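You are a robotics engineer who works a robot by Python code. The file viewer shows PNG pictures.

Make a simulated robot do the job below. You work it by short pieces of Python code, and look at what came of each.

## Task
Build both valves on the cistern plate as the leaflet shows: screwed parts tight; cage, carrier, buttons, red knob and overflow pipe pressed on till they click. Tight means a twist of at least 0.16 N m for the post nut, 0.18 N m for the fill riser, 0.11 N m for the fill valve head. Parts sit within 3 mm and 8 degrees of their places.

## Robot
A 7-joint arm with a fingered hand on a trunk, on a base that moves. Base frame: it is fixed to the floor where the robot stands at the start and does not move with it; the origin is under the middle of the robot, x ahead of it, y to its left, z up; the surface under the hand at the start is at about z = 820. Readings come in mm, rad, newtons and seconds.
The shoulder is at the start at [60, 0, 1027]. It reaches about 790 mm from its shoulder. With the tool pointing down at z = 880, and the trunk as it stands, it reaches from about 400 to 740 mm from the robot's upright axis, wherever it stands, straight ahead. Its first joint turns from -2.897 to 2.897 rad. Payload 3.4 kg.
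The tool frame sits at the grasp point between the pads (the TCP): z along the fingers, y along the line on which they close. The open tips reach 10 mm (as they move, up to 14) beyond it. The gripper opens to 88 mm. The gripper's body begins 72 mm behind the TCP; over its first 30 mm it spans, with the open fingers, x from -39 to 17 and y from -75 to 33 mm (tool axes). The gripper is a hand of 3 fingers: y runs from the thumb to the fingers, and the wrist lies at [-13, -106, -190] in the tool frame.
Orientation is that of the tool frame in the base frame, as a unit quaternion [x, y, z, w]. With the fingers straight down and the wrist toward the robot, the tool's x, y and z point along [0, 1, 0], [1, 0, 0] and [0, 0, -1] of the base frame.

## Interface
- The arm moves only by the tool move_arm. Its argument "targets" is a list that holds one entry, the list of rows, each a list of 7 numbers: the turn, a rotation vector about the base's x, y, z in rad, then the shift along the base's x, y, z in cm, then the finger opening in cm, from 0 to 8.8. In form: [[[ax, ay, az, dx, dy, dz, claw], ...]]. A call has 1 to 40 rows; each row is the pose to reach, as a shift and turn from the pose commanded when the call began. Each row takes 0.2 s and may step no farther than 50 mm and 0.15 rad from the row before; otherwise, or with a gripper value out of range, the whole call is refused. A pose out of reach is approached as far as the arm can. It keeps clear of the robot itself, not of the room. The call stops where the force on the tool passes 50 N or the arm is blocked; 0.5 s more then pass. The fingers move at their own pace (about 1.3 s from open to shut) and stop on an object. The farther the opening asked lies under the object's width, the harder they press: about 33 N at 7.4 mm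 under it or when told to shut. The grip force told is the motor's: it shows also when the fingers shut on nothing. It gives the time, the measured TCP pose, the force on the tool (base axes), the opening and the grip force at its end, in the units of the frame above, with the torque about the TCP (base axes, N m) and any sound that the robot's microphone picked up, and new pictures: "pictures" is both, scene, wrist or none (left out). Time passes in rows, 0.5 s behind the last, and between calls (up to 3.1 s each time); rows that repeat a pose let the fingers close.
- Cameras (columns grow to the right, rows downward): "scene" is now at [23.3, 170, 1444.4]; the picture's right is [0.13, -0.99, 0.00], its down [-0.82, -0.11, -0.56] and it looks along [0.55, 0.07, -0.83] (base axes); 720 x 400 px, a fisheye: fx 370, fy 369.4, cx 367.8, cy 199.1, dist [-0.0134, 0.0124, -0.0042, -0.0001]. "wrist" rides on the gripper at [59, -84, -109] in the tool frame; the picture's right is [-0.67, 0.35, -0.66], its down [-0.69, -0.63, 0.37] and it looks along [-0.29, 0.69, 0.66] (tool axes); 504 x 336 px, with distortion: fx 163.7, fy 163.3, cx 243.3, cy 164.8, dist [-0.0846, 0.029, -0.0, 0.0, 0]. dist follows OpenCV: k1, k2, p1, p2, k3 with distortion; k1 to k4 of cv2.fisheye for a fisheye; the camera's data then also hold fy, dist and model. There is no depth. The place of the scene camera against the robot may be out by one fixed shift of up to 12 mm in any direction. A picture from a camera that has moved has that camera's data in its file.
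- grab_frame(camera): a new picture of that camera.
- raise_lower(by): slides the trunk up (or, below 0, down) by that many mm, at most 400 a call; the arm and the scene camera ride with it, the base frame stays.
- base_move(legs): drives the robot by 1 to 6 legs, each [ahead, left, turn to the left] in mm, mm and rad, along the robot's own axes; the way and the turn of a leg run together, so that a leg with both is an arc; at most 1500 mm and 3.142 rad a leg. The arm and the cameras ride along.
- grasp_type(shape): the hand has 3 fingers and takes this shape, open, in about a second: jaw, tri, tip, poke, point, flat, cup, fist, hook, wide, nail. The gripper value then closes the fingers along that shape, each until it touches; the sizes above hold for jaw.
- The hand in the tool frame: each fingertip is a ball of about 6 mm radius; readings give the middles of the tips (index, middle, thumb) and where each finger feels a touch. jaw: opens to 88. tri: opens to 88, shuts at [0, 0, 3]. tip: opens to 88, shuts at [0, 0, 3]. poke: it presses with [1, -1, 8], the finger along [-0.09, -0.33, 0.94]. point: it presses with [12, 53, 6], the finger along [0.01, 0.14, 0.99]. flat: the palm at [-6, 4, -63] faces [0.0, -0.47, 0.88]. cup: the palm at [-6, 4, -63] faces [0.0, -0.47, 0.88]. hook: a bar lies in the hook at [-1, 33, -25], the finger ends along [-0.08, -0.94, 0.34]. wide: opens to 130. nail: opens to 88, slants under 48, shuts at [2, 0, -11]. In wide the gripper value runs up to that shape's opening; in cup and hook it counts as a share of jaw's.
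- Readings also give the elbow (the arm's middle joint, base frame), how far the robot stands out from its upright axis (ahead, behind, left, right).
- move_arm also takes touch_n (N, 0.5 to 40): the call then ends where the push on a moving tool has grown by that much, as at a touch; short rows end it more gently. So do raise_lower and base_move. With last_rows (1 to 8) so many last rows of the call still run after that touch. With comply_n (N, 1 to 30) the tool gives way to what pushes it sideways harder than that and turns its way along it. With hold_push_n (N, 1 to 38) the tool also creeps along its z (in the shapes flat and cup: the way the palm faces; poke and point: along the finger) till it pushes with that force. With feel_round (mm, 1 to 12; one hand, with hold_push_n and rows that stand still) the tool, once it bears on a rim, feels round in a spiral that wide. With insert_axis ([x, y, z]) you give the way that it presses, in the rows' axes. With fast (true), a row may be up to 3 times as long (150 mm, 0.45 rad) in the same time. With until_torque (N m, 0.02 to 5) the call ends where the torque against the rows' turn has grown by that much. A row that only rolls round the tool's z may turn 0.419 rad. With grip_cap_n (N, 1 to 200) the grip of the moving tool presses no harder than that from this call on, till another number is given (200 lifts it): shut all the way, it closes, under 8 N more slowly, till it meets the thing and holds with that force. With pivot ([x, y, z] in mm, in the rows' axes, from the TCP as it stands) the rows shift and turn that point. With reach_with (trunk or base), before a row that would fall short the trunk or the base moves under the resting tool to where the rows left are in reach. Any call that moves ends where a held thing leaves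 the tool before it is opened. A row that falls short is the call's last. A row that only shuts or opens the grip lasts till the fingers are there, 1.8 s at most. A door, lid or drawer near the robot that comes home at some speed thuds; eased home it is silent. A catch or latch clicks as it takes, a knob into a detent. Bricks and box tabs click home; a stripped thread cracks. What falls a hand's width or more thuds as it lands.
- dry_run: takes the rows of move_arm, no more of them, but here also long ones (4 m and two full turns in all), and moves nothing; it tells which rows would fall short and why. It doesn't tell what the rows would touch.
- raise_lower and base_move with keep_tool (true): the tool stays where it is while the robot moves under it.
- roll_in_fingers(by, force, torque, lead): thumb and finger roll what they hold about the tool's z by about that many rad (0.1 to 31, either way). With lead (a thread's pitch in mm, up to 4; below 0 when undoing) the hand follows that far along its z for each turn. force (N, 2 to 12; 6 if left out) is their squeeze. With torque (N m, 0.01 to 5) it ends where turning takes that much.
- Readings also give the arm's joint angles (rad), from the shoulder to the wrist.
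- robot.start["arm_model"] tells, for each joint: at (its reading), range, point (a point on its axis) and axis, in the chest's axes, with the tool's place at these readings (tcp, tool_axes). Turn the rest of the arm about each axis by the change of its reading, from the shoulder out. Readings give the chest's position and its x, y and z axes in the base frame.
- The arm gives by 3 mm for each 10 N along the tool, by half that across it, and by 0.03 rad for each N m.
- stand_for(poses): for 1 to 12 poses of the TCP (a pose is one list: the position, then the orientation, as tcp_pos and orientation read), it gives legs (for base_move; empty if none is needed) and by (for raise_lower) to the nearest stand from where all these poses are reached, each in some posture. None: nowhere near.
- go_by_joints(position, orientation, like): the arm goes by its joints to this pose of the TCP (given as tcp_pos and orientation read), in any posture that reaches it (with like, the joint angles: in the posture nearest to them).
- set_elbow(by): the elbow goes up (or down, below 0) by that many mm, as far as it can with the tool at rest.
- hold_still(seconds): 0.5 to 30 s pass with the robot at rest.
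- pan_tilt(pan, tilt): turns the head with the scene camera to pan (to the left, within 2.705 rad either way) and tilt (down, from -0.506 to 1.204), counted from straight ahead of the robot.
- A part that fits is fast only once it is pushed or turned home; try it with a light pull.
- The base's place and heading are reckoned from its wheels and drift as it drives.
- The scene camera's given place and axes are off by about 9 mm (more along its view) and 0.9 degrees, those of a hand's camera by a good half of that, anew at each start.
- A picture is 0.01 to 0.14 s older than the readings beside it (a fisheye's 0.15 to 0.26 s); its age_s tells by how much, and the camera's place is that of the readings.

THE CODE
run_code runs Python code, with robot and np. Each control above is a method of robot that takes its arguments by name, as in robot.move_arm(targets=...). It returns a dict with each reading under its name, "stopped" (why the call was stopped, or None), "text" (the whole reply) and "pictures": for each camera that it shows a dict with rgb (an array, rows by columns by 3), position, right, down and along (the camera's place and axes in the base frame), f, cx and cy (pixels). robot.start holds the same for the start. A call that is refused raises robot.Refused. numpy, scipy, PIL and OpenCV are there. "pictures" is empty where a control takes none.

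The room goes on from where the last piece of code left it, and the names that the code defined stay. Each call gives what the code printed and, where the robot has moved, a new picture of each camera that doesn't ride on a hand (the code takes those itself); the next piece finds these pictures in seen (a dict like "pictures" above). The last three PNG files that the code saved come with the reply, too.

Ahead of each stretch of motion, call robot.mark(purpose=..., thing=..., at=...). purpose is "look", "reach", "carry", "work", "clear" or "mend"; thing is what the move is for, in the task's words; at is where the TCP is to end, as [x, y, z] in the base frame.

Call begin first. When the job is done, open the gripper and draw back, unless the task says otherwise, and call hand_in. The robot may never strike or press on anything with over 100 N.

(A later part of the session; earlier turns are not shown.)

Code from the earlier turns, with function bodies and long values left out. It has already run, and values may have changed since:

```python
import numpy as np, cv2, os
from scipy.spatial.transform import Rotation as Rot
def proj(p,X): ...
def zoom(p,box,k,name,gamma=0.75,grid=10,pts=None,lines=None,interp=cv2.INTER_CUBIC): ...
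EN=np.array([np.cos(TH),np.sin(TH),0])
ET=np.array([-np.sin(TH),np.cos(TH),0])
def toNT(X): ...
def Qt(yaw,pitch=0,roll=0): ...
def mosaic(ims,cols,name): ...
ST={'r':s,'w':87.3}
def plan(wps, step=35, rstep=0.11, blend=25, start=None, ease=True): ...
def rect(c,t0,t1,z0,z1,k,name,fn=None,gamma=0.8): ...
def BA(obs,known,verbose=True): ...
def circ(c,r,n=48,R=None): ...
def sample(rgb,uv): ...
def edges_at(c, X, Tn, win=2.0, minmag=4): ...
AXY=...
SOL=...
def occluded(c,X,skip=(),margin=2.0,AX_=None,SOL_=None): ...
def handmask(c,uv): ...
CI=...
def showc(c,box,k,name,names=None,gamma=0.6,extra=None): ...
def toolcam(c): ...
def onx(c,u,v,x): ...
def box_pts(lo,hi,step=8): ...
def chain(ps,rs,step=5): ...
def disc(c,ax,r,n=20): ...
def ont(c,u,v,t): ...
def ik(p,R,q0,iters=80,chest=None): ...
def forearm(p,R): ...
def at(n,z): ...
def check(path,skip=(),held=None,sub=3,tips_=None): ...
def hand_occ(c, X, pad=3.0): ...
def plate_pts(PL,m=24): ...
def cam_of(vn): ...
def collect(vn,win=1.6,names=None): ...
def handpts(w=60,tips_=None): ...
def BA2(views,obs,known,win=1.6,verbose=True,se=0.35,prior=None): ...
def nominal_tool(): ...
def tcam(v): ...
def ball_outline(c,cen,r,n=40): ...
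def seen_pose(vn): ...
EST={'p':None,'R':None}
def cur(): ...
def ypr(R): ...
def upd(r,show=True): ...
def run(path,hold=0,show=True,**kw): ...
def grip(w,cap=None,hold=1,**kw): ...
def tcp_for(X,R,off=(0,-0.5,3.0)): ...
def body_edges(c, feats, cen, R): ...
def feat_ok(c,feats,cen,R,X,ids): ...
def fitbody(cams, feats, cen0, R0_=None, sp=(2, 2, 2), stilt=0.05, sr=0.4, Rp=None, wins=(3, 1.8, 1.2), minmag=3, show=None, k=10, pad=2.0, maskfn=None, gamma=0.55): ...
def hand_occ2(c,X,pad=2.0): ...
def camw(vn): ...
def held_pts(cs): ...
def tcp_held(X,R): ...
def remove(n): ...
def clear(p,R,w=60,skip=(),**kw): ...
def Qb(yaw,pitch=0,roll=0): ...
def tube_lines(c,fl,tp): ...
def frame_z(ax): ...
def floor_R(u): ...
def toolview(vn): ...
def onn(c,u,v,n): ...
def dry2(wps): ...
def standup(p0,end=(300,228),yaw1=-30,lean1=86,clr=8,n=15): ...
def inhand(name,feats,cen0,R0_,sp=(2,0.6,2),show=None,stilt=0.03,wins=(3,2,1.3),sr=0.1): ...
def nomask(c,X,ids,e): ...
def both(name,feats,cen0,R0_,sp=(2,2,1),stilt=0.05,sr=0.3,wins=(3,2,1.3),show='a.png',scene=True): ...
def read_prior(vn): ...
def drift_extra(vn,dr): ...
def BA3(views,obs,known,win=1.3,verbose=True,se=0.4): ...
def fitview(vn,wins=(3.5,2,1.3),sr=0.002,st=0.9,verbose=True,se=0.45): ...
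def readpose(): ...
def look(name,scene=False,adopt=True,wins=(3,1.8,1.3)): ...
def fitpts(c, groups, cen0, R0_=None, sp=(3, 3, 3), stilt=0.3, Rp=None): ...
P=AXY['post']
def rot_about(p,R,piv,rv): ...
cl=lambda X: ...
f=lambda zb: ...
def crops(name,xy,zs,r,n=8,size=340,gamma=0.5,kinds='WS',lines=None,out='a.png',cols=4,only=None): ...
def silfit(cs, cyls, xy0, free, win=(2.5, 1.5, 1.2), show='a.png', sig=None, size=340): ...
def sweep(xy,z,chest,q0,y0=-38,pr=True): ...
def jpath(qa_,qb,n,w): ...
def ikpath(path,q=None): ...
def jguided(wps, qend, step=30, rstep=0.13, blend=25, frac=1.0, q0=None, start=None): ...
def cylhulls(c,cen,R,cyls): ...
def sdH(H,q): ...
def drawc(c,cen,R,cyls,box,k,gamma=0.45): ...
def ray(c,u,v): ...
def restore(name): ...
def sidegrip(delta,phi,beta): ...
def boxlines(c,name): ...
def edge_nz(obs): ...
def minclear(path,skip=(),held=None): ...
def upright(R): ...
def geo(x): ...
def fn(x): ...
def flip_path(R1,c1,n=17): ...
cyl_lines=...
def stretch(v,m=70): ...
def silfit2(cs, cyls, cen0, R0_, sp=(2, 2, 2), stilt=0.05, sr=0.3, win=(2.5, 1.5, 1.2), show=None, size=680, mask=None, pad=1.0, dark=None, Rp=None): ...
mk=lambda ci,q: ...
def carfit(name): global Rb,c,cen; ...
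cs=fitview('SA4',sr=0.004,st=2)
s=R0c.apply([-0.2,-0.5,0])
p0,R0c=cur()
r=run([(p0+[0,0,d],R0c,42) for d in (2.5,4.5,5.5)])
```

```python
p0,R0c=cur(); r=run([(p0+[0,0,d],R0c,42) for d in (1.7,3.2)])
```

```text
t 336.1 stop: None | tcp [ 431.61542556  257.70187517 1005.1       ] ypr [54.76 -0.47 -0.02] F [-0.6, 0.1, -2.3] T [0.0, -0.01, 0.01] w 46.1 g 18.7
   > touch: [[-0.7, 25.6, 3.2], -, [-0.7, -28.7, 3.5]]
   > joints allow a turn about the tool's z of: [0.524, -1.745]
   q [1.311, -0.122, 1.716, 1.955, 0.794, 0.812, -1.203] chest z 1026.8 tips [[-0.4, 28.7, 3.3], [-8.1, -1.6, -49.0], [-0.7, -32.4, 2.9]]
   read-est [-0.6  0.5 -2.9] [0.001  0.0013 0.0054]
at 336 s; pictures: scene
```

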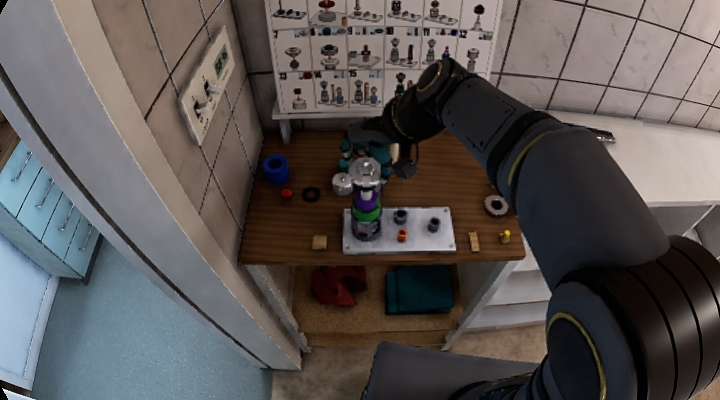

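```python
p0,R0c=cur(); RC=Qt(18); pg=tcp_for(at('chrome',827.5),RC,(-0.2,-0.5,3)); pre=pg+[0,0,30]
w0=ST['w']; ST['w']=68
path=[(p0,R0c,68)]+plan([(p0+[0,0,32],R0c,68),(p0+[22,-70,32],Qt(45),66),(pre+[-22,25,55],Qt(22),64),(pre,RC,64)],step=36,blend=22,start=(p0,R0c)); ST['w']=w0
ok=check(path,skip=('carrier2','nut2')); print(minclear(path[2:]),dry2(path+[(pg,RC,64)]))
if ok[0]>10 and ok[1]:
    robot.mark(purpose='reach',thing='chrome ring button',at=[float(v) for v in pg])
    r=run(path); look('E4',scene=True); c=camw('WE4')
    F_chr=[('rim',0,25.9,'all'),('rim',0,12.5,'all')]
    cen,Rb=fitbody([c],F_chr,at('chrome',833.1),sp=(2,2,0.3),stilt=0.005,sr=0.3,show='a.png')
    zoom(c,(0,0,504,336),2.5,'b.png',grid=50,gamma=0.6)
```

```text
rows 13 D 353 389 [('chrome', (17.4, 12)), ('hookbase', (18.2, 12)), ('post', (28.3, 0)), ('table', (31.0, 12)), ('yellow', (32.3, 12))] | every row is in reach
(17.4, 'chrome') every row is in reach
t 340.1 stop: None | tcp [543.71542556   3.40187517 860.4       ] ypr [18.53  0.47  0.13] F [0.8, 0.1, -0.1] T [0.0, -0.02, 0.02] w 66.7 g 0.2
   > joints allow a turn about the tool's z of: [0.349, -2.793]
   q [0.867, 0.522, 0.794, 2.002, 0.251, 0.29, -1.007] chest z 1026.7 tips [[0.2, 37.4, 4.0], [-7.5, -2.4, -39.0], [-0.1, -39.0, 2.8]]
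   read-est [-1.   0.7 -0.1] [-0.0023  0.0082  0.0093]
  WE4 n 96 4 mad 0.22 rot [0.0025 0.0007 0.0002] tr [-0.6 -0.4 -0.7] [0.27 0.32 0.2 ]
  seen [543.5   4.  859.3] [18.54  0.48  0.23] seen-est [-1.24  1.23 -1.2 ] [-0.0009  0.0093  0.0094] seen-read [-0.2  0.6 -1.1]
  fit n [80] mad 0.21 cen [544.35   2.31 833.14] [0.24 0.1  0.3 ] tilt deg(x,y) [-0.2  0.1] [0.3 0.3] dr [0.09 0.28]
at 340 s; pictures: scene, a.png, b.png
```

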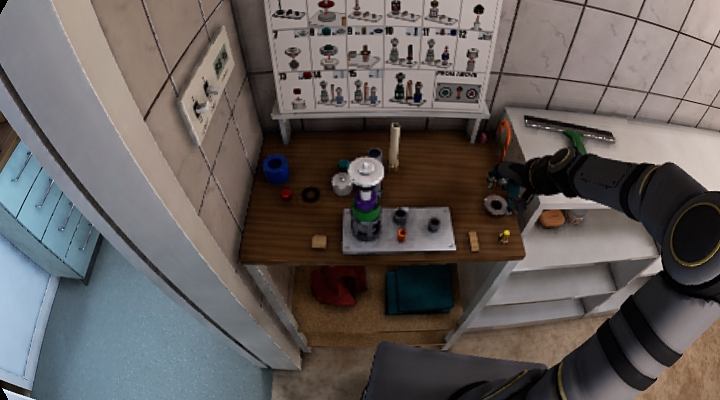

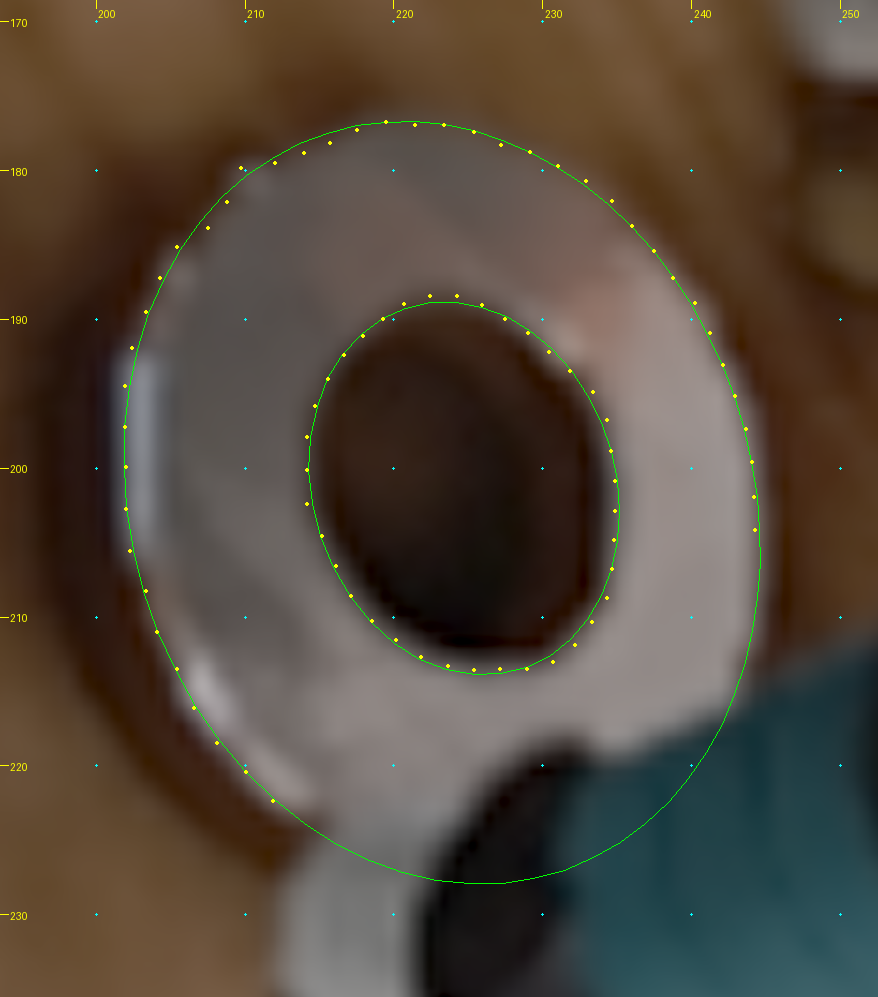

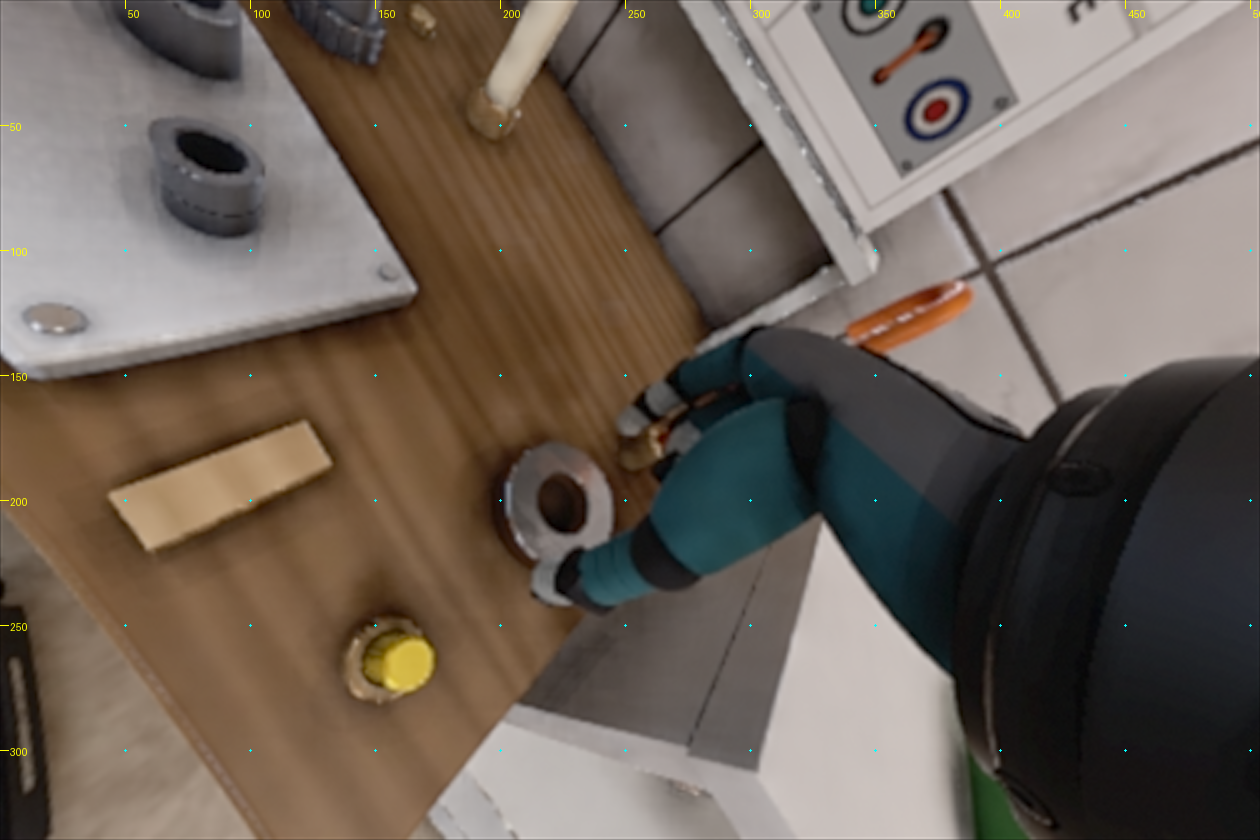

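```python
ims=[]
for vn in ('WE4','WD3'):
    c_=camw(vn); X=circ([*cen[:2],826],32,24); uv=proj(c_,X); lo=uv.min(0); hi=uv.max(0)
    ims.append(zoom(stretch(c_,120),(*lo,*hi),690/(hi-lo).max(),None,gamma=0.7,lines=[proj(c_,circ([*cen[:2],z],25.9,64)) for z in (819.5,823)]+[proj(c_,circ([*cen[:2],819.5],12.7,64))]))
mosaic(ims,2,'a.png')
```

```text
at 340 s; pictures: a.png
```

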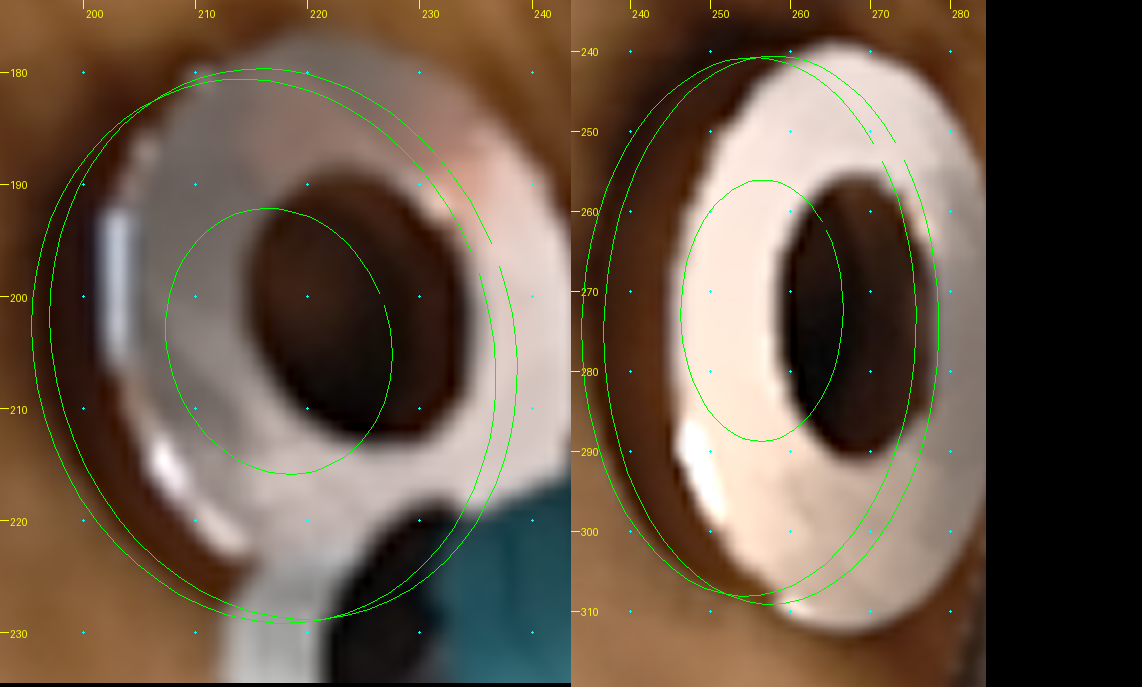

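```python
pg=tcp_for(np.r_[cen[:2],828.0],RC,(-0.2,-0.6,3))
path=plan([(pg,RC,62)],step=15); ok=check(path,skip=('chrome',))
r=run(path); look('F4'); c=camw('WF4')
cen,Rb=fitbody([c],F_chr,at('chrome',833.1),sp=(2,2,0.3),stilt=0.005,sr=0.3,show='a.png'); p,R=cur(); print(R.inv().apply(cen-p))
```

```text
rows 4 D 367 369 [('table', (1.5, 3)), ('hookbase', (17.7, 0)), ('shelf', (19.0, 3)), ('under', (22.5, 3)), ('yellow', (32.0, 0))] | every row is in reach
t 341.4 stop: None | tcp [544.31542556   2.50187517 831.2       ] ypr [17.87  0.    0.  ] F [-0.2, -0.2, 0.6] T [0.02, 0.03, 0.05] w 65.3 g 0.2
   > joints allow a turn about the tool's z of: [0.524, -2.967]
   q [0.845, 0.611, 0.764, 2.005, 0.229, 0.201, -1.031] chest z 1026.7 tips [[-0.9, 36.7, 4.0], [-6.9, -3.9, -39.4], [-0.2, -37.5, 2.7]]
   read-est [-0.5 -0.3  0.2] [ 0.      0.     -0.0024]
  WF4 n 83 4 mad 0.25 rot [ 0.0011  0.0015 -0.0009] tr [ 0.6 -0.3 -0.4] [0.23 0.28 0.18]
  seen [545.8   2.7 830.4] [17.88  0.05  0.02] seen-est [ 1.04 -0.13 -0.65] [-0.0001  0.0009 -0.0021] seen-read [ 1.5  0.2 -0.8]
  fit n [63] mad 0.15 cen [544.41   2.33 833.15] [0.3  0.12 0.3 ] tilt deg(x,y) [-0.1  0.8] [0.5 0.3] dr [0.09 0.35]
[ 0.42707517 -1.36829658 -2.7960342 ]
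at 341 s; pictures: scene, a.png
```

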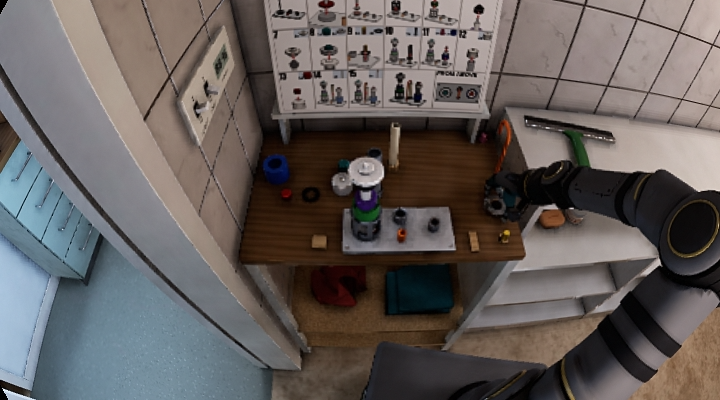

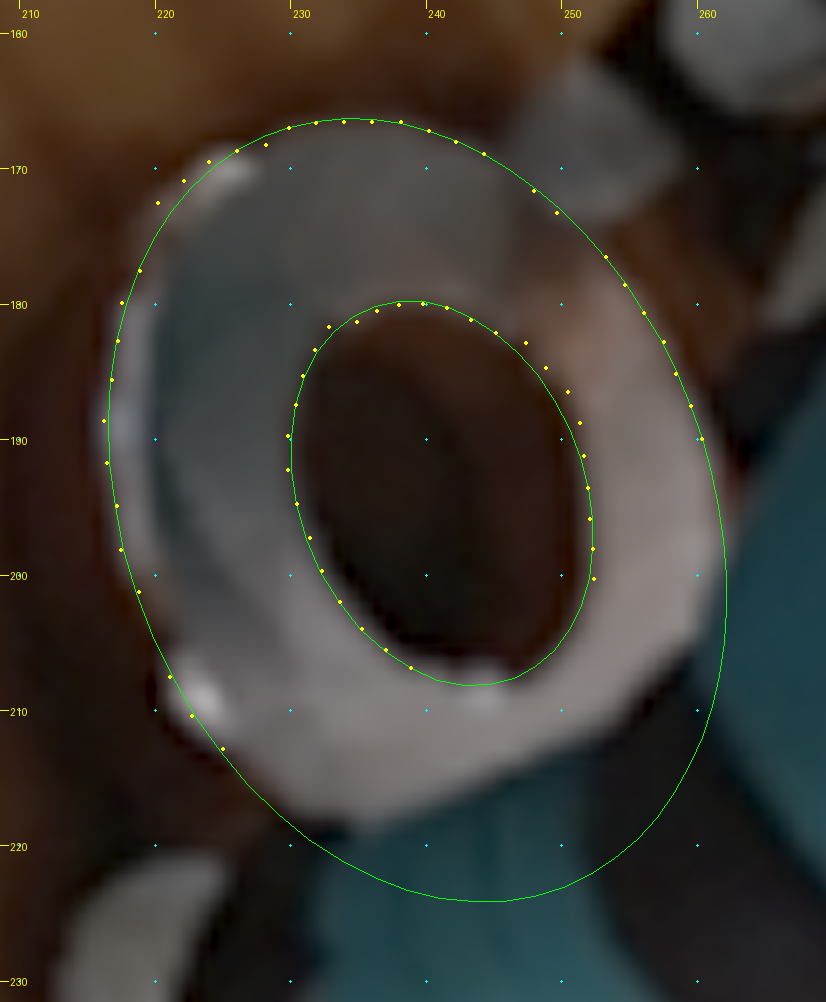

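```python
p0,R0c=cur(); remove('chrome'); F_chr=[('rim',0,26.0,'all'),('rim',0,12.8,'all')]
r=grip(40,cap=3.5,hold=0)
robot.mark(purpose='carry',thing='chrome ring button',at=[432.,257.,1015.])
r=run([(p0+[0,0,d],R0c,40) for d in (3,9,16)])
cen,Rb=inhand('G4',F_chr,[0.3,-1,-2.7],frame_z(np.array([0,0,-1.])),sp=(2,0.7,0.6),show='a.png')
```

```text
t 342.7 stop: None | tcp [544.51542556   2.40187517 831.        ] ypr [17.87  0.04 -0.16] F [0.2, -0.3, -0.6] T [0.03, -0.03, -0.02] w 45.9 g 3.2
   > mean force: [-0.09, 0.02, -0.05]
   > touch: [[0.3, 22.7, 2.8], -, [1.4, -26.8, 3.3]]
   > joints allow a turn about the tool's z of: [0.524, -2.967]
   q [0.843, 0.611, 0.763, 2.005, 0.229, 0.201, -1.031] chest z 1026.7 tips [[0.0, 26.4, 3.3], [-7.9, -2.7, -44.6], [0.3, -31.6, 2.9]]
   read-est [-1.3 -0.3  0.6] [-0.0027 -0.0017 -0.0002]
t 343.8 stop: None | tcp [545.21542556   2.10187517 847.9       ] ypr [17.87  0.04 -0.16] F [0.2, 0.6, 0.3] T [0.03, -0.03, -0.02] w 45.4 g 3.5
   > touch: [[-1.1, 23.6, 2.7], -, [0.5, -26.2, 3.7]]
   > joints allow a turn about the tool's z of: [0.349, -2.793]
   q [0.862, 0.562, 0.785, 2.009, 0.241, 0.239, -1.016] chest z 1026.7 tips [[0.0, 26.4, 3.3], [-7.6, -3.2, -44.4], [0.5, -31.3, 3.3]]
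   read-est [-0.6 -0.6  1.5] [-0.0027 -0.0017 -0.0002]
  fit n [57] mad 0.24 cen [ 0.34 -0.82 -3.17] [0.25 0.47 0.55] tilt deg(x,y) [ 1.5 -0.8] [0.5 0.6] dr [0.   0.07]
   axis in tool [ 0.0258 -0.0139 -0.9996]
at 344 s; pictures: scene, a.png
```

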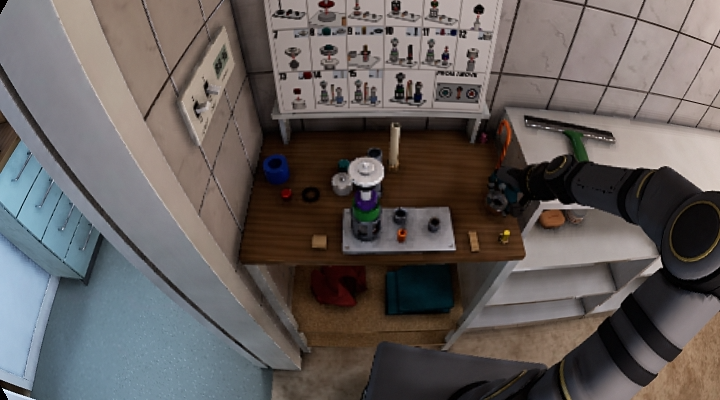

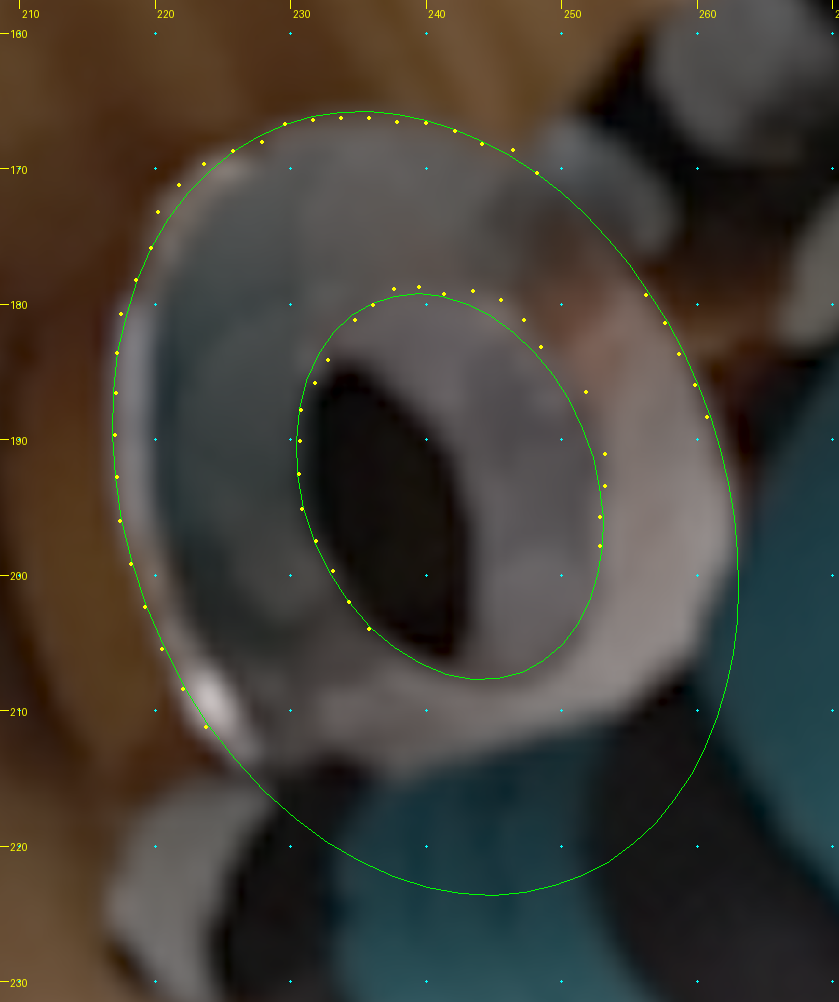

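```python
HC=13.0; HELD={'p':np.array([0.3,-1.0,-2.9]),'R':frame_z(np.array([0,0,-1.]))}; hp=held_pts([(26,-HC,0)])
p0,R0c=cur(); RS=Qt(52); pa=tcp_held([*P,1014.2+HC],RS)
path=plan([(p0+[-14,14,42],R0c,40),(np.array([462,175,1022.]),Qt(42),40),(pa+[6,-16,16],Qt(51),40),(pa+[0,0,8],RS,40),(pa,RS,40)],step=27,rstep=0.12,blend=18)
ok=check(path,held=hp,skip=('post','nut2','carrier2')); print(minclear(path[:-2],held=hp), dry2(path+[(pa+[0,0,-12],RS,40)]))
def chrfit(name,sz=0.5):
    global c,cs,cen,Rb,ref
    look(name,scene=True); c=camw('W'+name); p,R=cur(); cs=fitview('S'+name,sr=0.004,st=2,verbose=False)
    cen,Rb=fitbody([c],F_chr+[('rim',-HC,12.8,'far')],p+R.apply(HELD['p']),R*HELD['R'],sp=(1.5,1.5,sz),stilt=0.05,sr=0.15,show='a.png')
    bot=cen-Rb.apply([0,0,HC]); print('  top',toNT(cen-[*P,0]).round(2),'bottom',toNT(bot-[*P,0]).round(2),'in tool',R.inv().apply(cen-p).round(2),(R.inv()*Rb).apply([0,0,1]).round(3))
    v=proj(cs,np.r_[P,1012][None])[0]; CAR=[(27.8,-6.7,0),(12,4.69,4.7),(3.5,11.5,11.6)]
    mosaic([zoom(c,(190,155,275,240),8.2,None,gamma=0.6,lines=cyl_lines(c,np.r_[P,1005.4],Rot.identity(),CAR)),zoom(cs,(v[0]-25,v[1]-25,v[0]+25,v[1]+25),13.9,None,gamma=0.6,lines=cyl_lines(cs,np.r_[P,1005.4],Rot.identity(),CAR[:1])+cyl_lines(cs,cen,Rb,[(26,-HC,0)]))],2,'b.png')
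if ok[0]>12 and ok[1]:
    r=run(path); chrfit('H4')
```

```text
rows 15 D 349 390 [('hookbase', (17.8, 0)), ('table', (19.7, 0)), ('shelf', (32.5, 0)), ('yellow', (40.2, 1)), ('under', (40.7, 0))] | every row is in reach
(10.2, 'carrier2') every row is in reach
t 347.7 stop: None | tcp [ 430.61542556  257.10187517 1026.3       ] ypr [52.06 -0.22  0.05] F [-0.2, -0.4, -1.2] T [0.03, -0.01, -0.02] w 45.6 g 3.3
   > touch: [[-0.2, 23.0, 4.0], -, [0.6, -26.4, 3.9]]
   > joints allow a turn about the tool's z of: [0.349, -1.571]
   q [1.072, -0.194, 1.44, 1.929, 0.829, 0.874, -1.152] chest z 1026.9 tips [[0.3, 27.1, 4.6], [-7.6, -3.2, -44.4], [-0.6, -32.3, 3.0]]
   read-est [-2.2 -0.4  2. ] [ 0.0039 -0.0009  0.0011]
  WH4 n 123 9 mad 0.17 rot [-0.0001 -0.0015 -0.002 ] tr [ 0.7 -0.6 -0.5] [0.48 0.43 0.39]
  seen [ 431.   256.5 1025.6] [51.9  -0.29 -0.09] seen-est [-1.76 -0.94  1.33] [ 0.0039 -0.0036 -0.0018] seen-read [ 0.4 -0.6 -0.7]
  fit n [68] mad 0.28 cen [ 431.08  256.13 1028.68] [0.38 0.29 0.47] tilt deg(x,y) [0.5 1.7] [0.4 0.5] dr [-0.04  1.12 -0.  ]
  top [  -1.12   -0.33 1028.68] bottom [  -1.32   -0.67 1015.69] in tool [-0.22 -0.33 -3.05] [ 0.003  0.035 -0.999]
at 348 s; pictures: scene, a.png, b.png
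```

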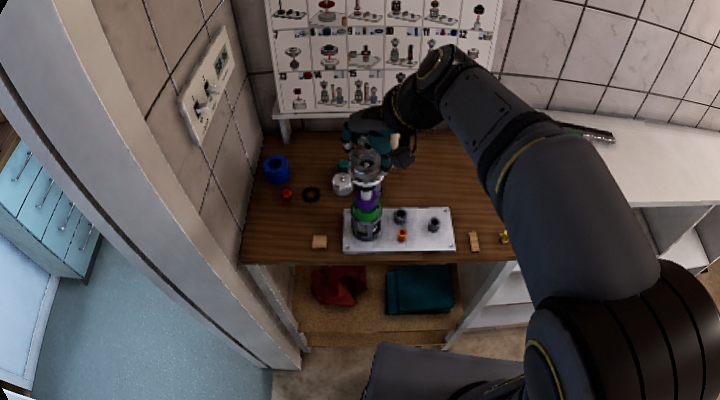

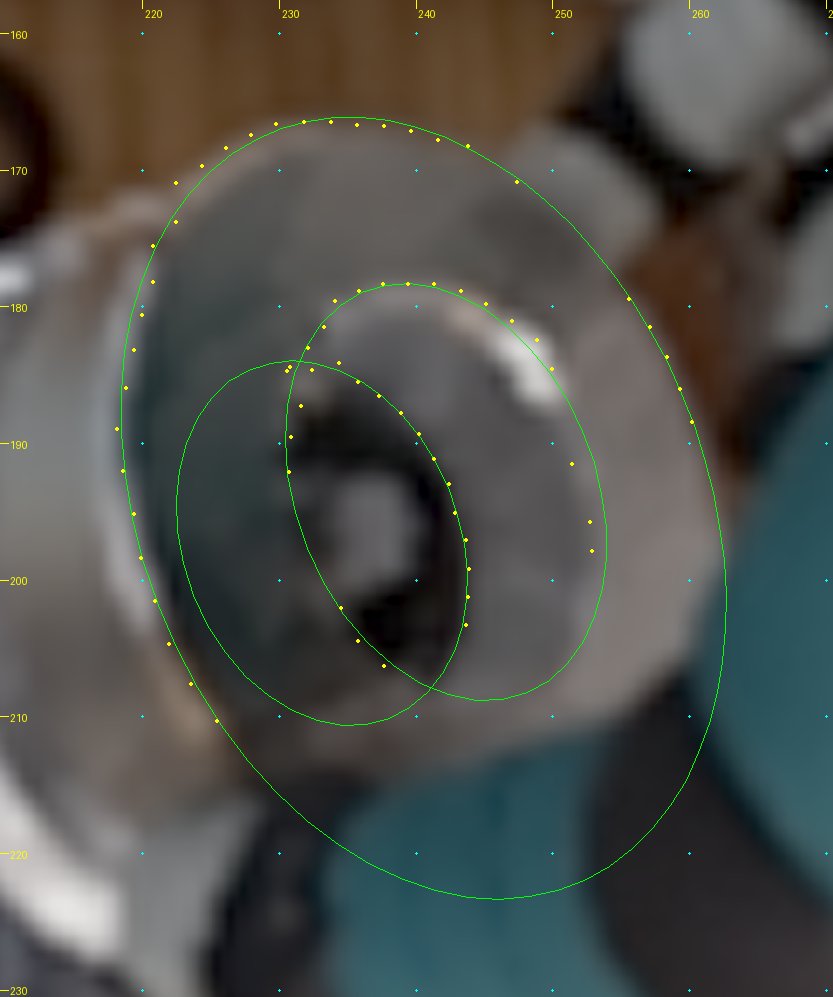

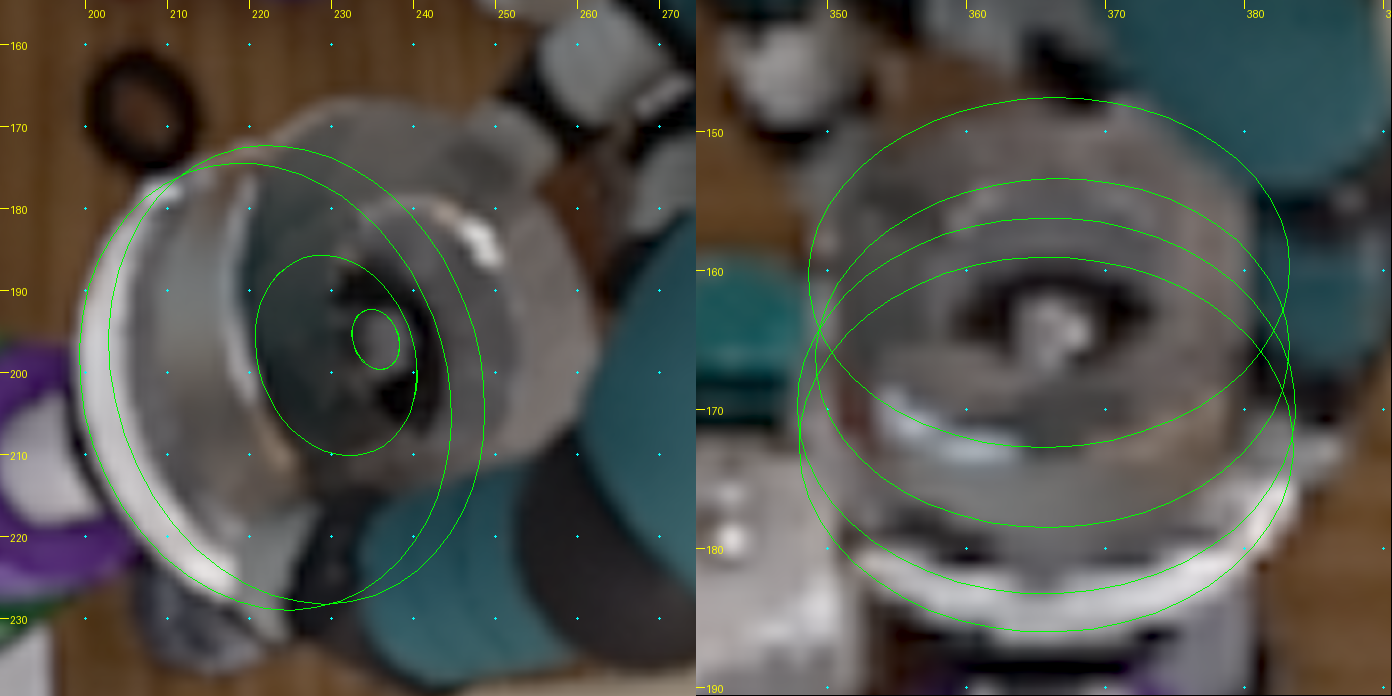

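```python
p0,R0c=cur(); s=1.5*EN+0.5*ET
r=run([(p0+s+[0,0,-d],R0c,40) for d in (2,4,5.5,7,8.5,10,11.5)],touch_n=2.5)
chrfit('I4'); print('F in tool',cur()[1].inv().apply(r['ft_force']).round(1))
```

```text
t 349.6 stop: stopped in row 7: the force on the tool changed by as much as was asked; the commanded pose now lies on the row's line, as far along as the tool got | tcp [ 433.81542556  257.80187517 1017.2       ] ypr [51.81 -0.36 -0.04] F [0.7, 0.1, 1.6] T [-0.01, 0.0, 0.02] w 45.6 g 3.4
   > touch: [[0.4, 22.5, 4.1], -, [0.4, -27.6, 3.2]]
   > joints allow a turn about the tool's z of: [0.349, -1.745]
   > stopped in row 7: the force on the tool changed by as much as was asked; the commanded pose now lies on the row's line, as far along as the tool got
   q [1.147, -0.175, 1.529, 1.937, 0.817, 0.841, -1.154] chest z 1026.9 tips [[0.3, 27.1, 4.6], [-7.6, -3.2, -44.4], [-0.6, -32.3, 3.0]]
  WI4 n 132 10 mad 0.19 rot [-0.0006  0.0001 -0.0013] tr [-0.1 -1.  -0.4] [0.46 0.42 0.39]
  seen [ 433.4  257.1 1016.9] [51.82 -0.27 -0.1 ] seen-est [-0.4  -0.73 -0.33] [-0.002  -0.0004  0.0001] seen-read [-0.4 -0.7 -0.3]
  fit n [71] mad 0.28 cen [ 433.85  257.17 1019.86] [0.4  0.29 0.47] tilt deg(x,y) [ 1.6 -0.3] [0.6 0.5] dr [-0.17  1.02  0.48]
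  top [   1.81    0.08 1019.86] bottom [   1.48    0.21 1006.86] in tool [-0.35  0.29 -2.99] [-0.028  0.012 -1.   ]
F in tool [-0.6  0.4 -1.6]
at 350 s; pictures: scene, a.png, b.png
```

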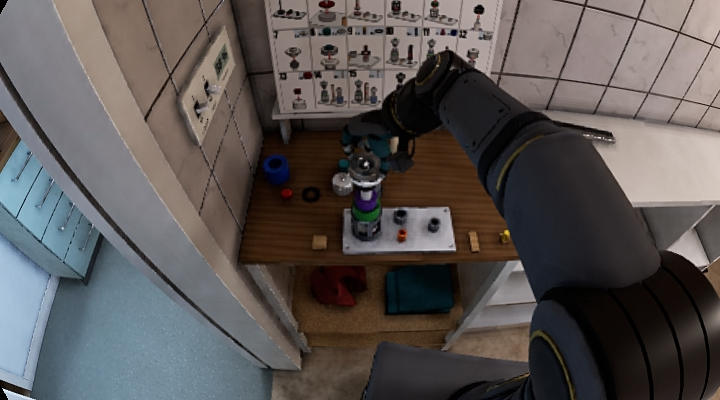

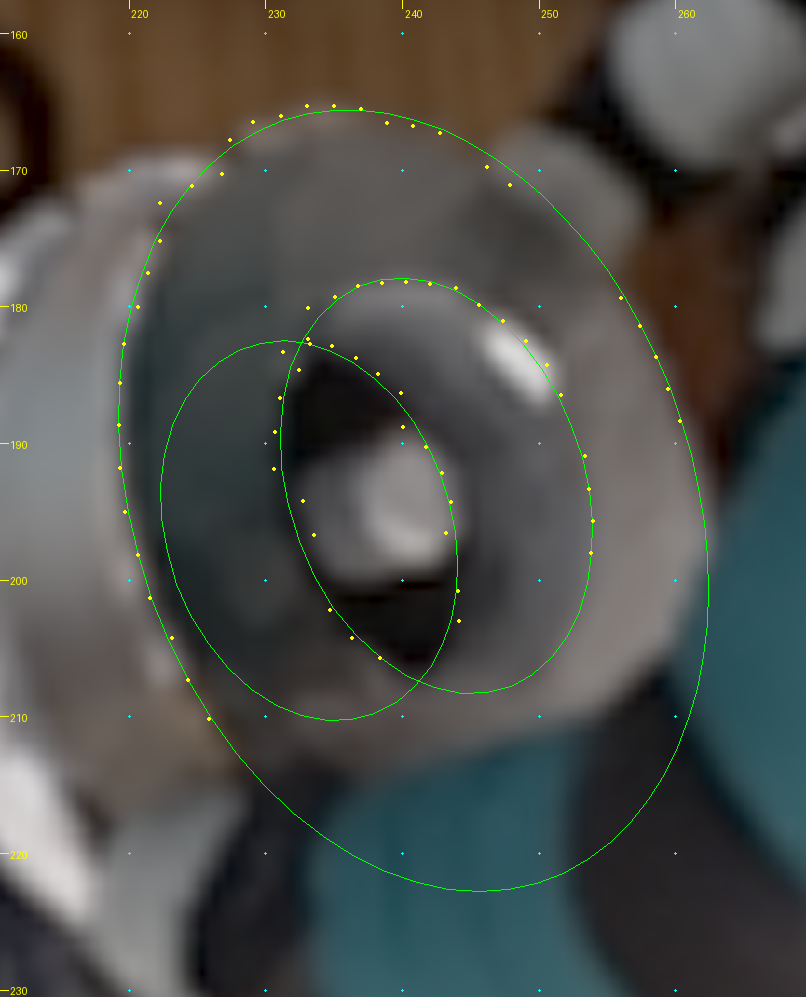

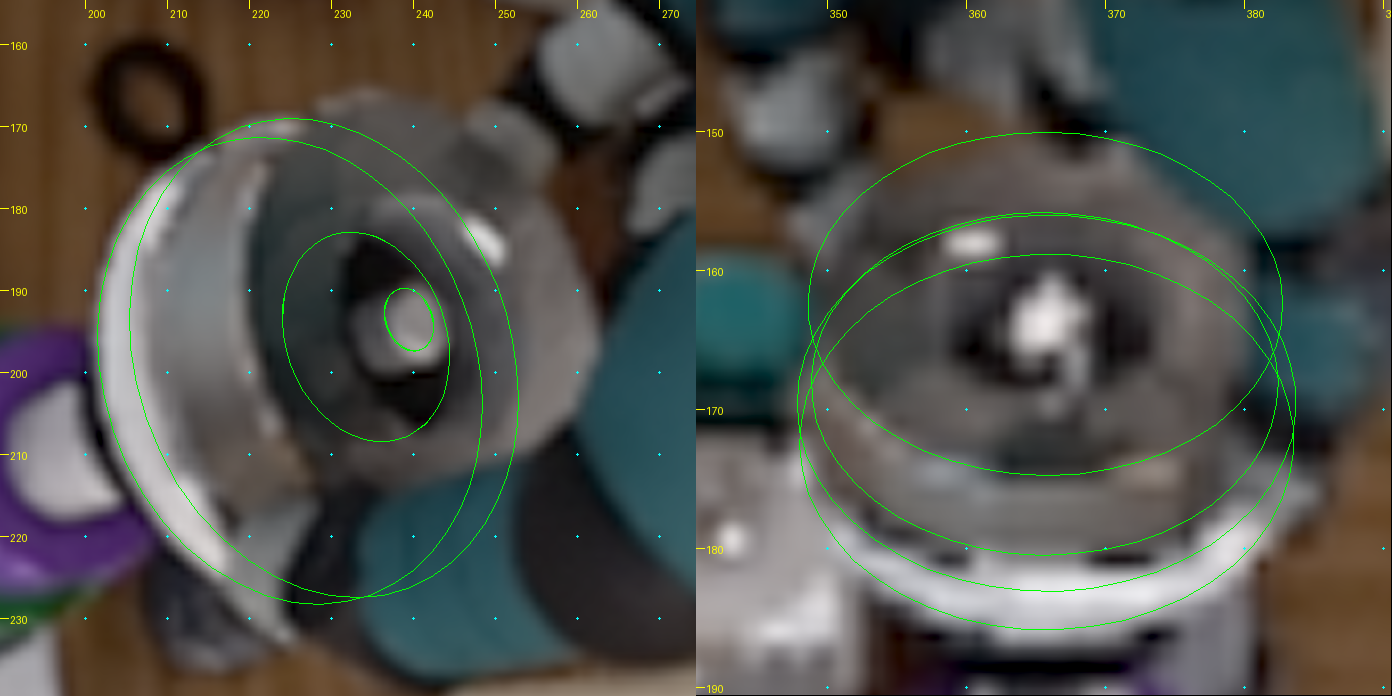

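```python
p0,R0c=cur(); s=-0.5*EN
robot.mark(purpose='work',thing='chrome ring button',at=[float(v) for v in p0+s-[0,0,2.5]])
r=run([(p0+s+[0,0,-d],R0c,36) for d in (0,0.8,2,3.3,4.6,5.9,7.2)],touch_n=14,grip_cap_n=22)
p,R=readpose(); print('F in tool',R.inv().apply(r['ft_force']).round(1))
```

```text
t 351.7 stop: None | tcp [ 434.01542556  258.30187517 1014.8       ] ypr [51.92 -0.5  -0.12] F [-0.5, -0.6, 11.2] T [-0.01, 0.04, -0.04] w 40.3 g 19.8
   > touch: [[0.2, 23.5, 3.7], -, [0.1, -27.0, 1.2]]
   > joints allow a turn about the tool's z of: [0.349, -1.745]
   > heard: snap
   q [1.176, -0.173, 1.564, 1.943, 0.822, 0.831, -1.159] chest z 1025.8 tips [[-0.8, 24.6, 2.5], [-6.7, -1.7, -48.8], [0.5, -29.3, 2.5]]
   read-est [1.1 1.3 5.1] [ 0.0035 -0.002   0.0018]
F in tool [  0.2  -0.7 -11.2]
at 352 s; pictures: scene
```

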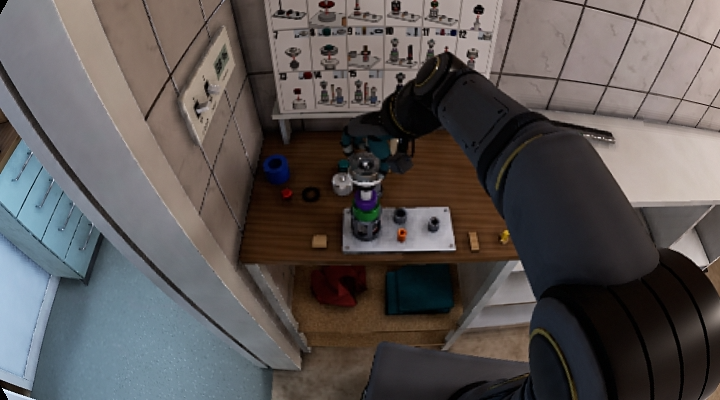

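```python
p0,R0c=cur(); r=run([(p0+[0,0,d],R0c,36) for d in (3,5.8,7.7)])
SOL['chrome2']=[(26,1005,1018.3)]; AXY['chrome2']=P.copy()
cs_=[cam_of(v) for v in ('WY2','WP2','WV3','WQ2','SE3','WX2')]
xy,C=silfit(cs_,[[11.0,820,830],[11.3,830,836.8]],AXY['teal'],[0,3,5],show='a.png')
res=[]
for yaw in (-75,-60,-45,-30,-15,0,15,30,60,75,90):
  for pit in (0,10):
    R=Qt(yaw,pit); pg=tcp_for(at('teal',833.3),R,(0,0,3)); o,D=clear(pg,R,36,skip=('teal','table','under'),top=3); print(yaw,pit,o,D)
```

```text
t 353.0 stop: None | tcp [ 432.61542556  258.10187517 1017.9       ] ypr [51.95 -0.39 -0.15] F [2.5, 0.0, -4.9] T [0.04, -0.06, -0.04] w 39.7 g 16.8
   > touch: [[1.3, 22.9, 3.4], -, [0.2, -27.4, 1.9]]
   > joints allow a turn about the tool's z of: [0.349, -1.745]
   q [1.138, -0.169, 1.525, 1.941, 0.812, 0.836, -1.152] chest z 1025.8 tips [[1.4, 25.7, 2.6], [-6.7, -1.7, -48.8], [0.5, -29.3, 2.5]]
   read-est [-0.3  1.1  0.5] [ 0.0015 -0.0016  0.0023]
  xy [582.8 341. ] cyls [[12.0, 820.0, 830.0], [11.9, 830.0, 836.7]] sd [0.2  0.1  0.12 0.17 0.27] mad 0.23959316407377715
-75 0 [('ledge', -18.7), ('leaf0', -15.4), ('chrome2', -12.2)] 600
-75 10 [('ledge', -15.3), ('leaf0', 2.2), ('chrome2', 3.9)] 611
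-60 0 [('chrome2', -8.5), ('carrier2', -1.8), ('leaf0', 4.4)] 573
-60 10 [('carrier2', 7.7), ('chrome2', 8.0), ('ledge', 15.0)] 575
-45 0 [('chrome2', 4.9), ('ledge', 11.2), ('head', 12.0)] 545
-45 10 [('head', 10.2), ('chrome2', 14.0), ('ledge', 18.8)] 539
-30 0 [('chrome2', 2.4), ('head', 6.3), ('ledge', 9.6)] 521
-30 10 [('head', 3.3), ('chrome2', 5.7), ('carrier2', 11.3)] 506
-15 0 [('chrome2', -5.8), ('head', 2.1), ('carrier2', 5.1)] 501
-15 10 [('chrome2', -13.8), ('carrier2', -7.7), ('head', -1.5)] 479
0 0 [('chrome2', -13.1), ('carrier2', -2.8), ('head', 0.6)] 488
0 10 [('chrome2', -34.4), ('carrier2', -30.7), ('nut2', -12.0)] 460
15 0 [('chrome2', -12.6), ('carrier2', -3.3), ('riser', 1.1)] 484
15 10 [('chrome2', -41.1), ('carrier2', -39.8), ('nut2', -19.1)] 453
30 0 [('riser', -3.2), ('chrome2', -2.1), ('ledge', 3.8)] 488
30 10 [('chrome2', -17.3), ('riser', -16.7), ('carrier2', -14.2)] 457
60 0 [('ledge', -0.2), ('riser', 7.4), ('leaf0', 10.4)] 520
60 10 [('riser', -7.0), ('ovf', 1.1), ('ledge', 4.6)] 499
75 0 [('riser', -8.4), ('ledge', -3.9), ('leaf0', 1.9)] 545
75 10 [('ovf', -13.1), ('ledge', 1.5), ('riser', 2.0)] 531
90 0 [('leaf1', -20.9), ('leaf2', -18.7), ('leaf0', -15.0)] 572
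90 10 [('leaf1', -23.3), ('leaf0', -19.7), ('leaf2', -17.0)] 567
at 353 s; pictures: scene, a.png
```

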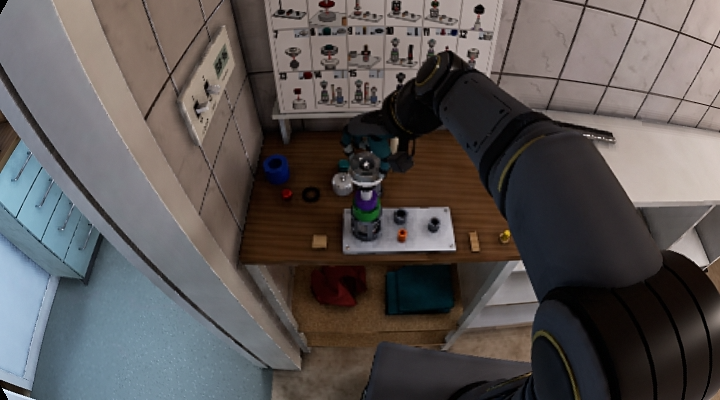

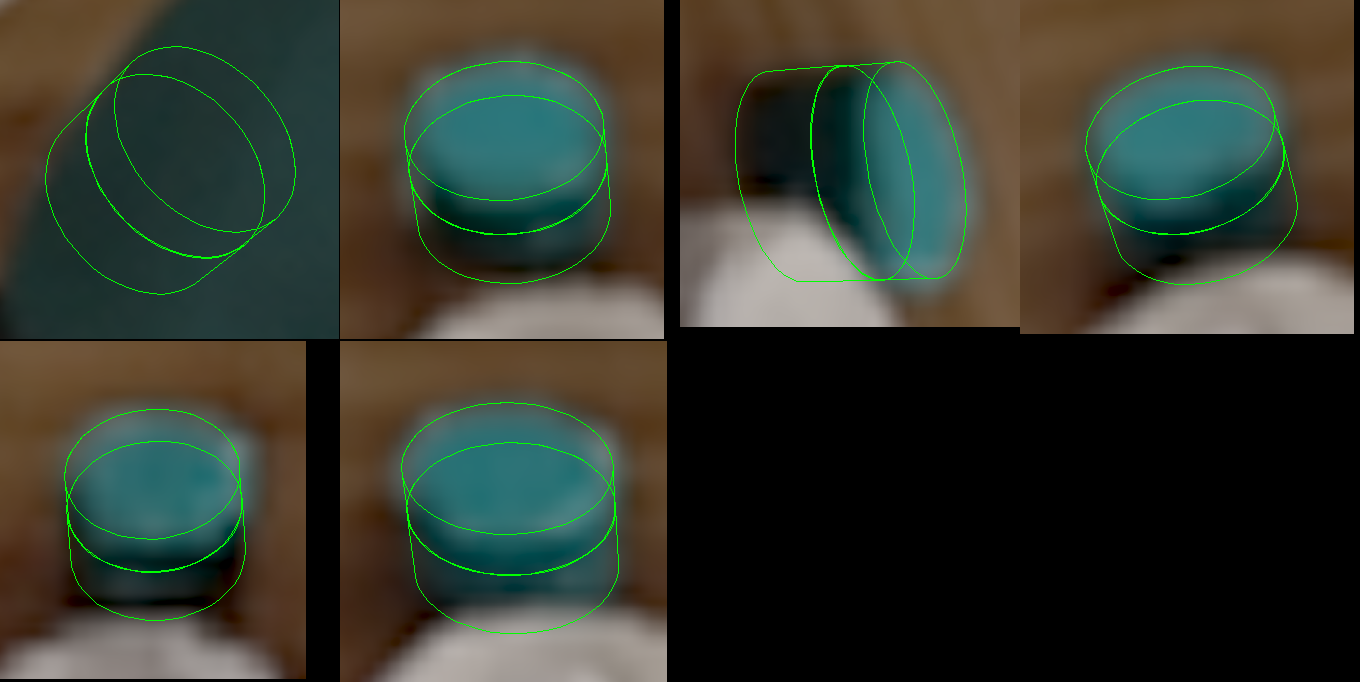

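```python
AXY['teal']=xy.copy(); SOL['teal']=[(12,820,837)]
def with_chest(dz,fn):
    old=ST['r']['chest position']; ST['r']['chest position']=[old[0],old[1],old[2]+dz]
    try: return fn()
    finally: ST['r']['chest position']=old
def search(X,w,skip,dz=0,yaws=range(-90,91,15),pits=(0,10,20),leans=(-20,-10,0,10,20),n=6,off=(0,0,3),Dmax=560):
    res=[]
    def go():
        for yaw in yaws:
            for pit in pits:
                for lean in leans:
                    R=Qt(yaw,pit,lean); o,D=clear(tcp_for(X,R,off),R,w,skip=tuple(skip)+('table','under'),top=3)
                    if D<Dmax: res.append((o[0][1],yaw,pit,lean,o,D))
    with_chest(dz,go); res.sort(key=lambda t:-t[0])
    for r_ in res[:n]: print('  ',r_)
    return res
for dz in (0,88):
    print(dz); res=search(at('teal',833.3),36,['teal'],dz,yaws=range(-70,-19,10),pits=(0,5,10,15,20),Dmax=565)
    print('  upright',[r_ for r_ in res if r_[2]==0 and r_[3]==0][:2])
```

```text
0
   (13.7, -70, 5, 20, [('head', 13.7), ('riser', 15.0), ('chrome2', 16.4)], 532)
   (13.3, -60, 10, 10, [('head', 13.3), ('chrome2', 17.6), ('carrier2', 21.4)], 542)
   (13.2, -70, 10, 20, [('head', 13.2), ('riser', 19.2), ('chrome2', 23.1)], 537)
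   (12.7, -70, 15, 20, [('head', 12.7), ('riser', 23.9), ('chrome2', 29.6)], 542)
   (12.6, -60, 15, 10, [('head', 12.6), ('chrome2', 24.1), ('carrier2', 26.5)], 545)
   (12.6, -50, 10, 0, [('head', 12.6), ('chrome2', 14.2), ('carrier2', 19.2)], 551)
  upright [(5.6, -40, 0, 0, [('chrome2', 5.6), ('head', 9.8), ('ledge', 10.9)], 537), (3.8, -50, 0, 0, [('chrome2', 3.8), ('ledge', 12.3), ('carrier2', 12.6)], 554)]
88
   (14.7, -60, 0, 10, [('head', 14.7), ('chrome2', 17.9), ('leaf0', 23.4)], 547)
   (13.8, -60, 5, 10, [('head', 13.8), ('chrome2', 20.6), ('riser', 26.7)], 550)
   (13.7, -70, 5, 20, [('head', 13.7), ('riser', 15.0), ('chrome2', 23.6)], 544)
   (13.3, -60, 10, 10, [('head', 13.3), ('chrome2', 23.6), ('riser', 28.4)], 554)
   (13.3, -50, 5, 0, [('head', 13.3), ('ledge', 15.3), ('chrome2', 17.5)], 561)
   (13.2, -70, 10, 20, [('head', 13.2), ('riser', 19.2), ('chrome2', 27.4)], 550)
  upright [(12.3, -50, 0, 0, [('ledge', 12.3), ('head', 14.0), ('chrome2', 15.4)], 561), (9.8, -40, 0, 0, [('head', 9.8), ('ledge', 10.9), ('chrome2', 17.2)], 544)]
at 353 s; pictures: none, as the robot has not moved
```

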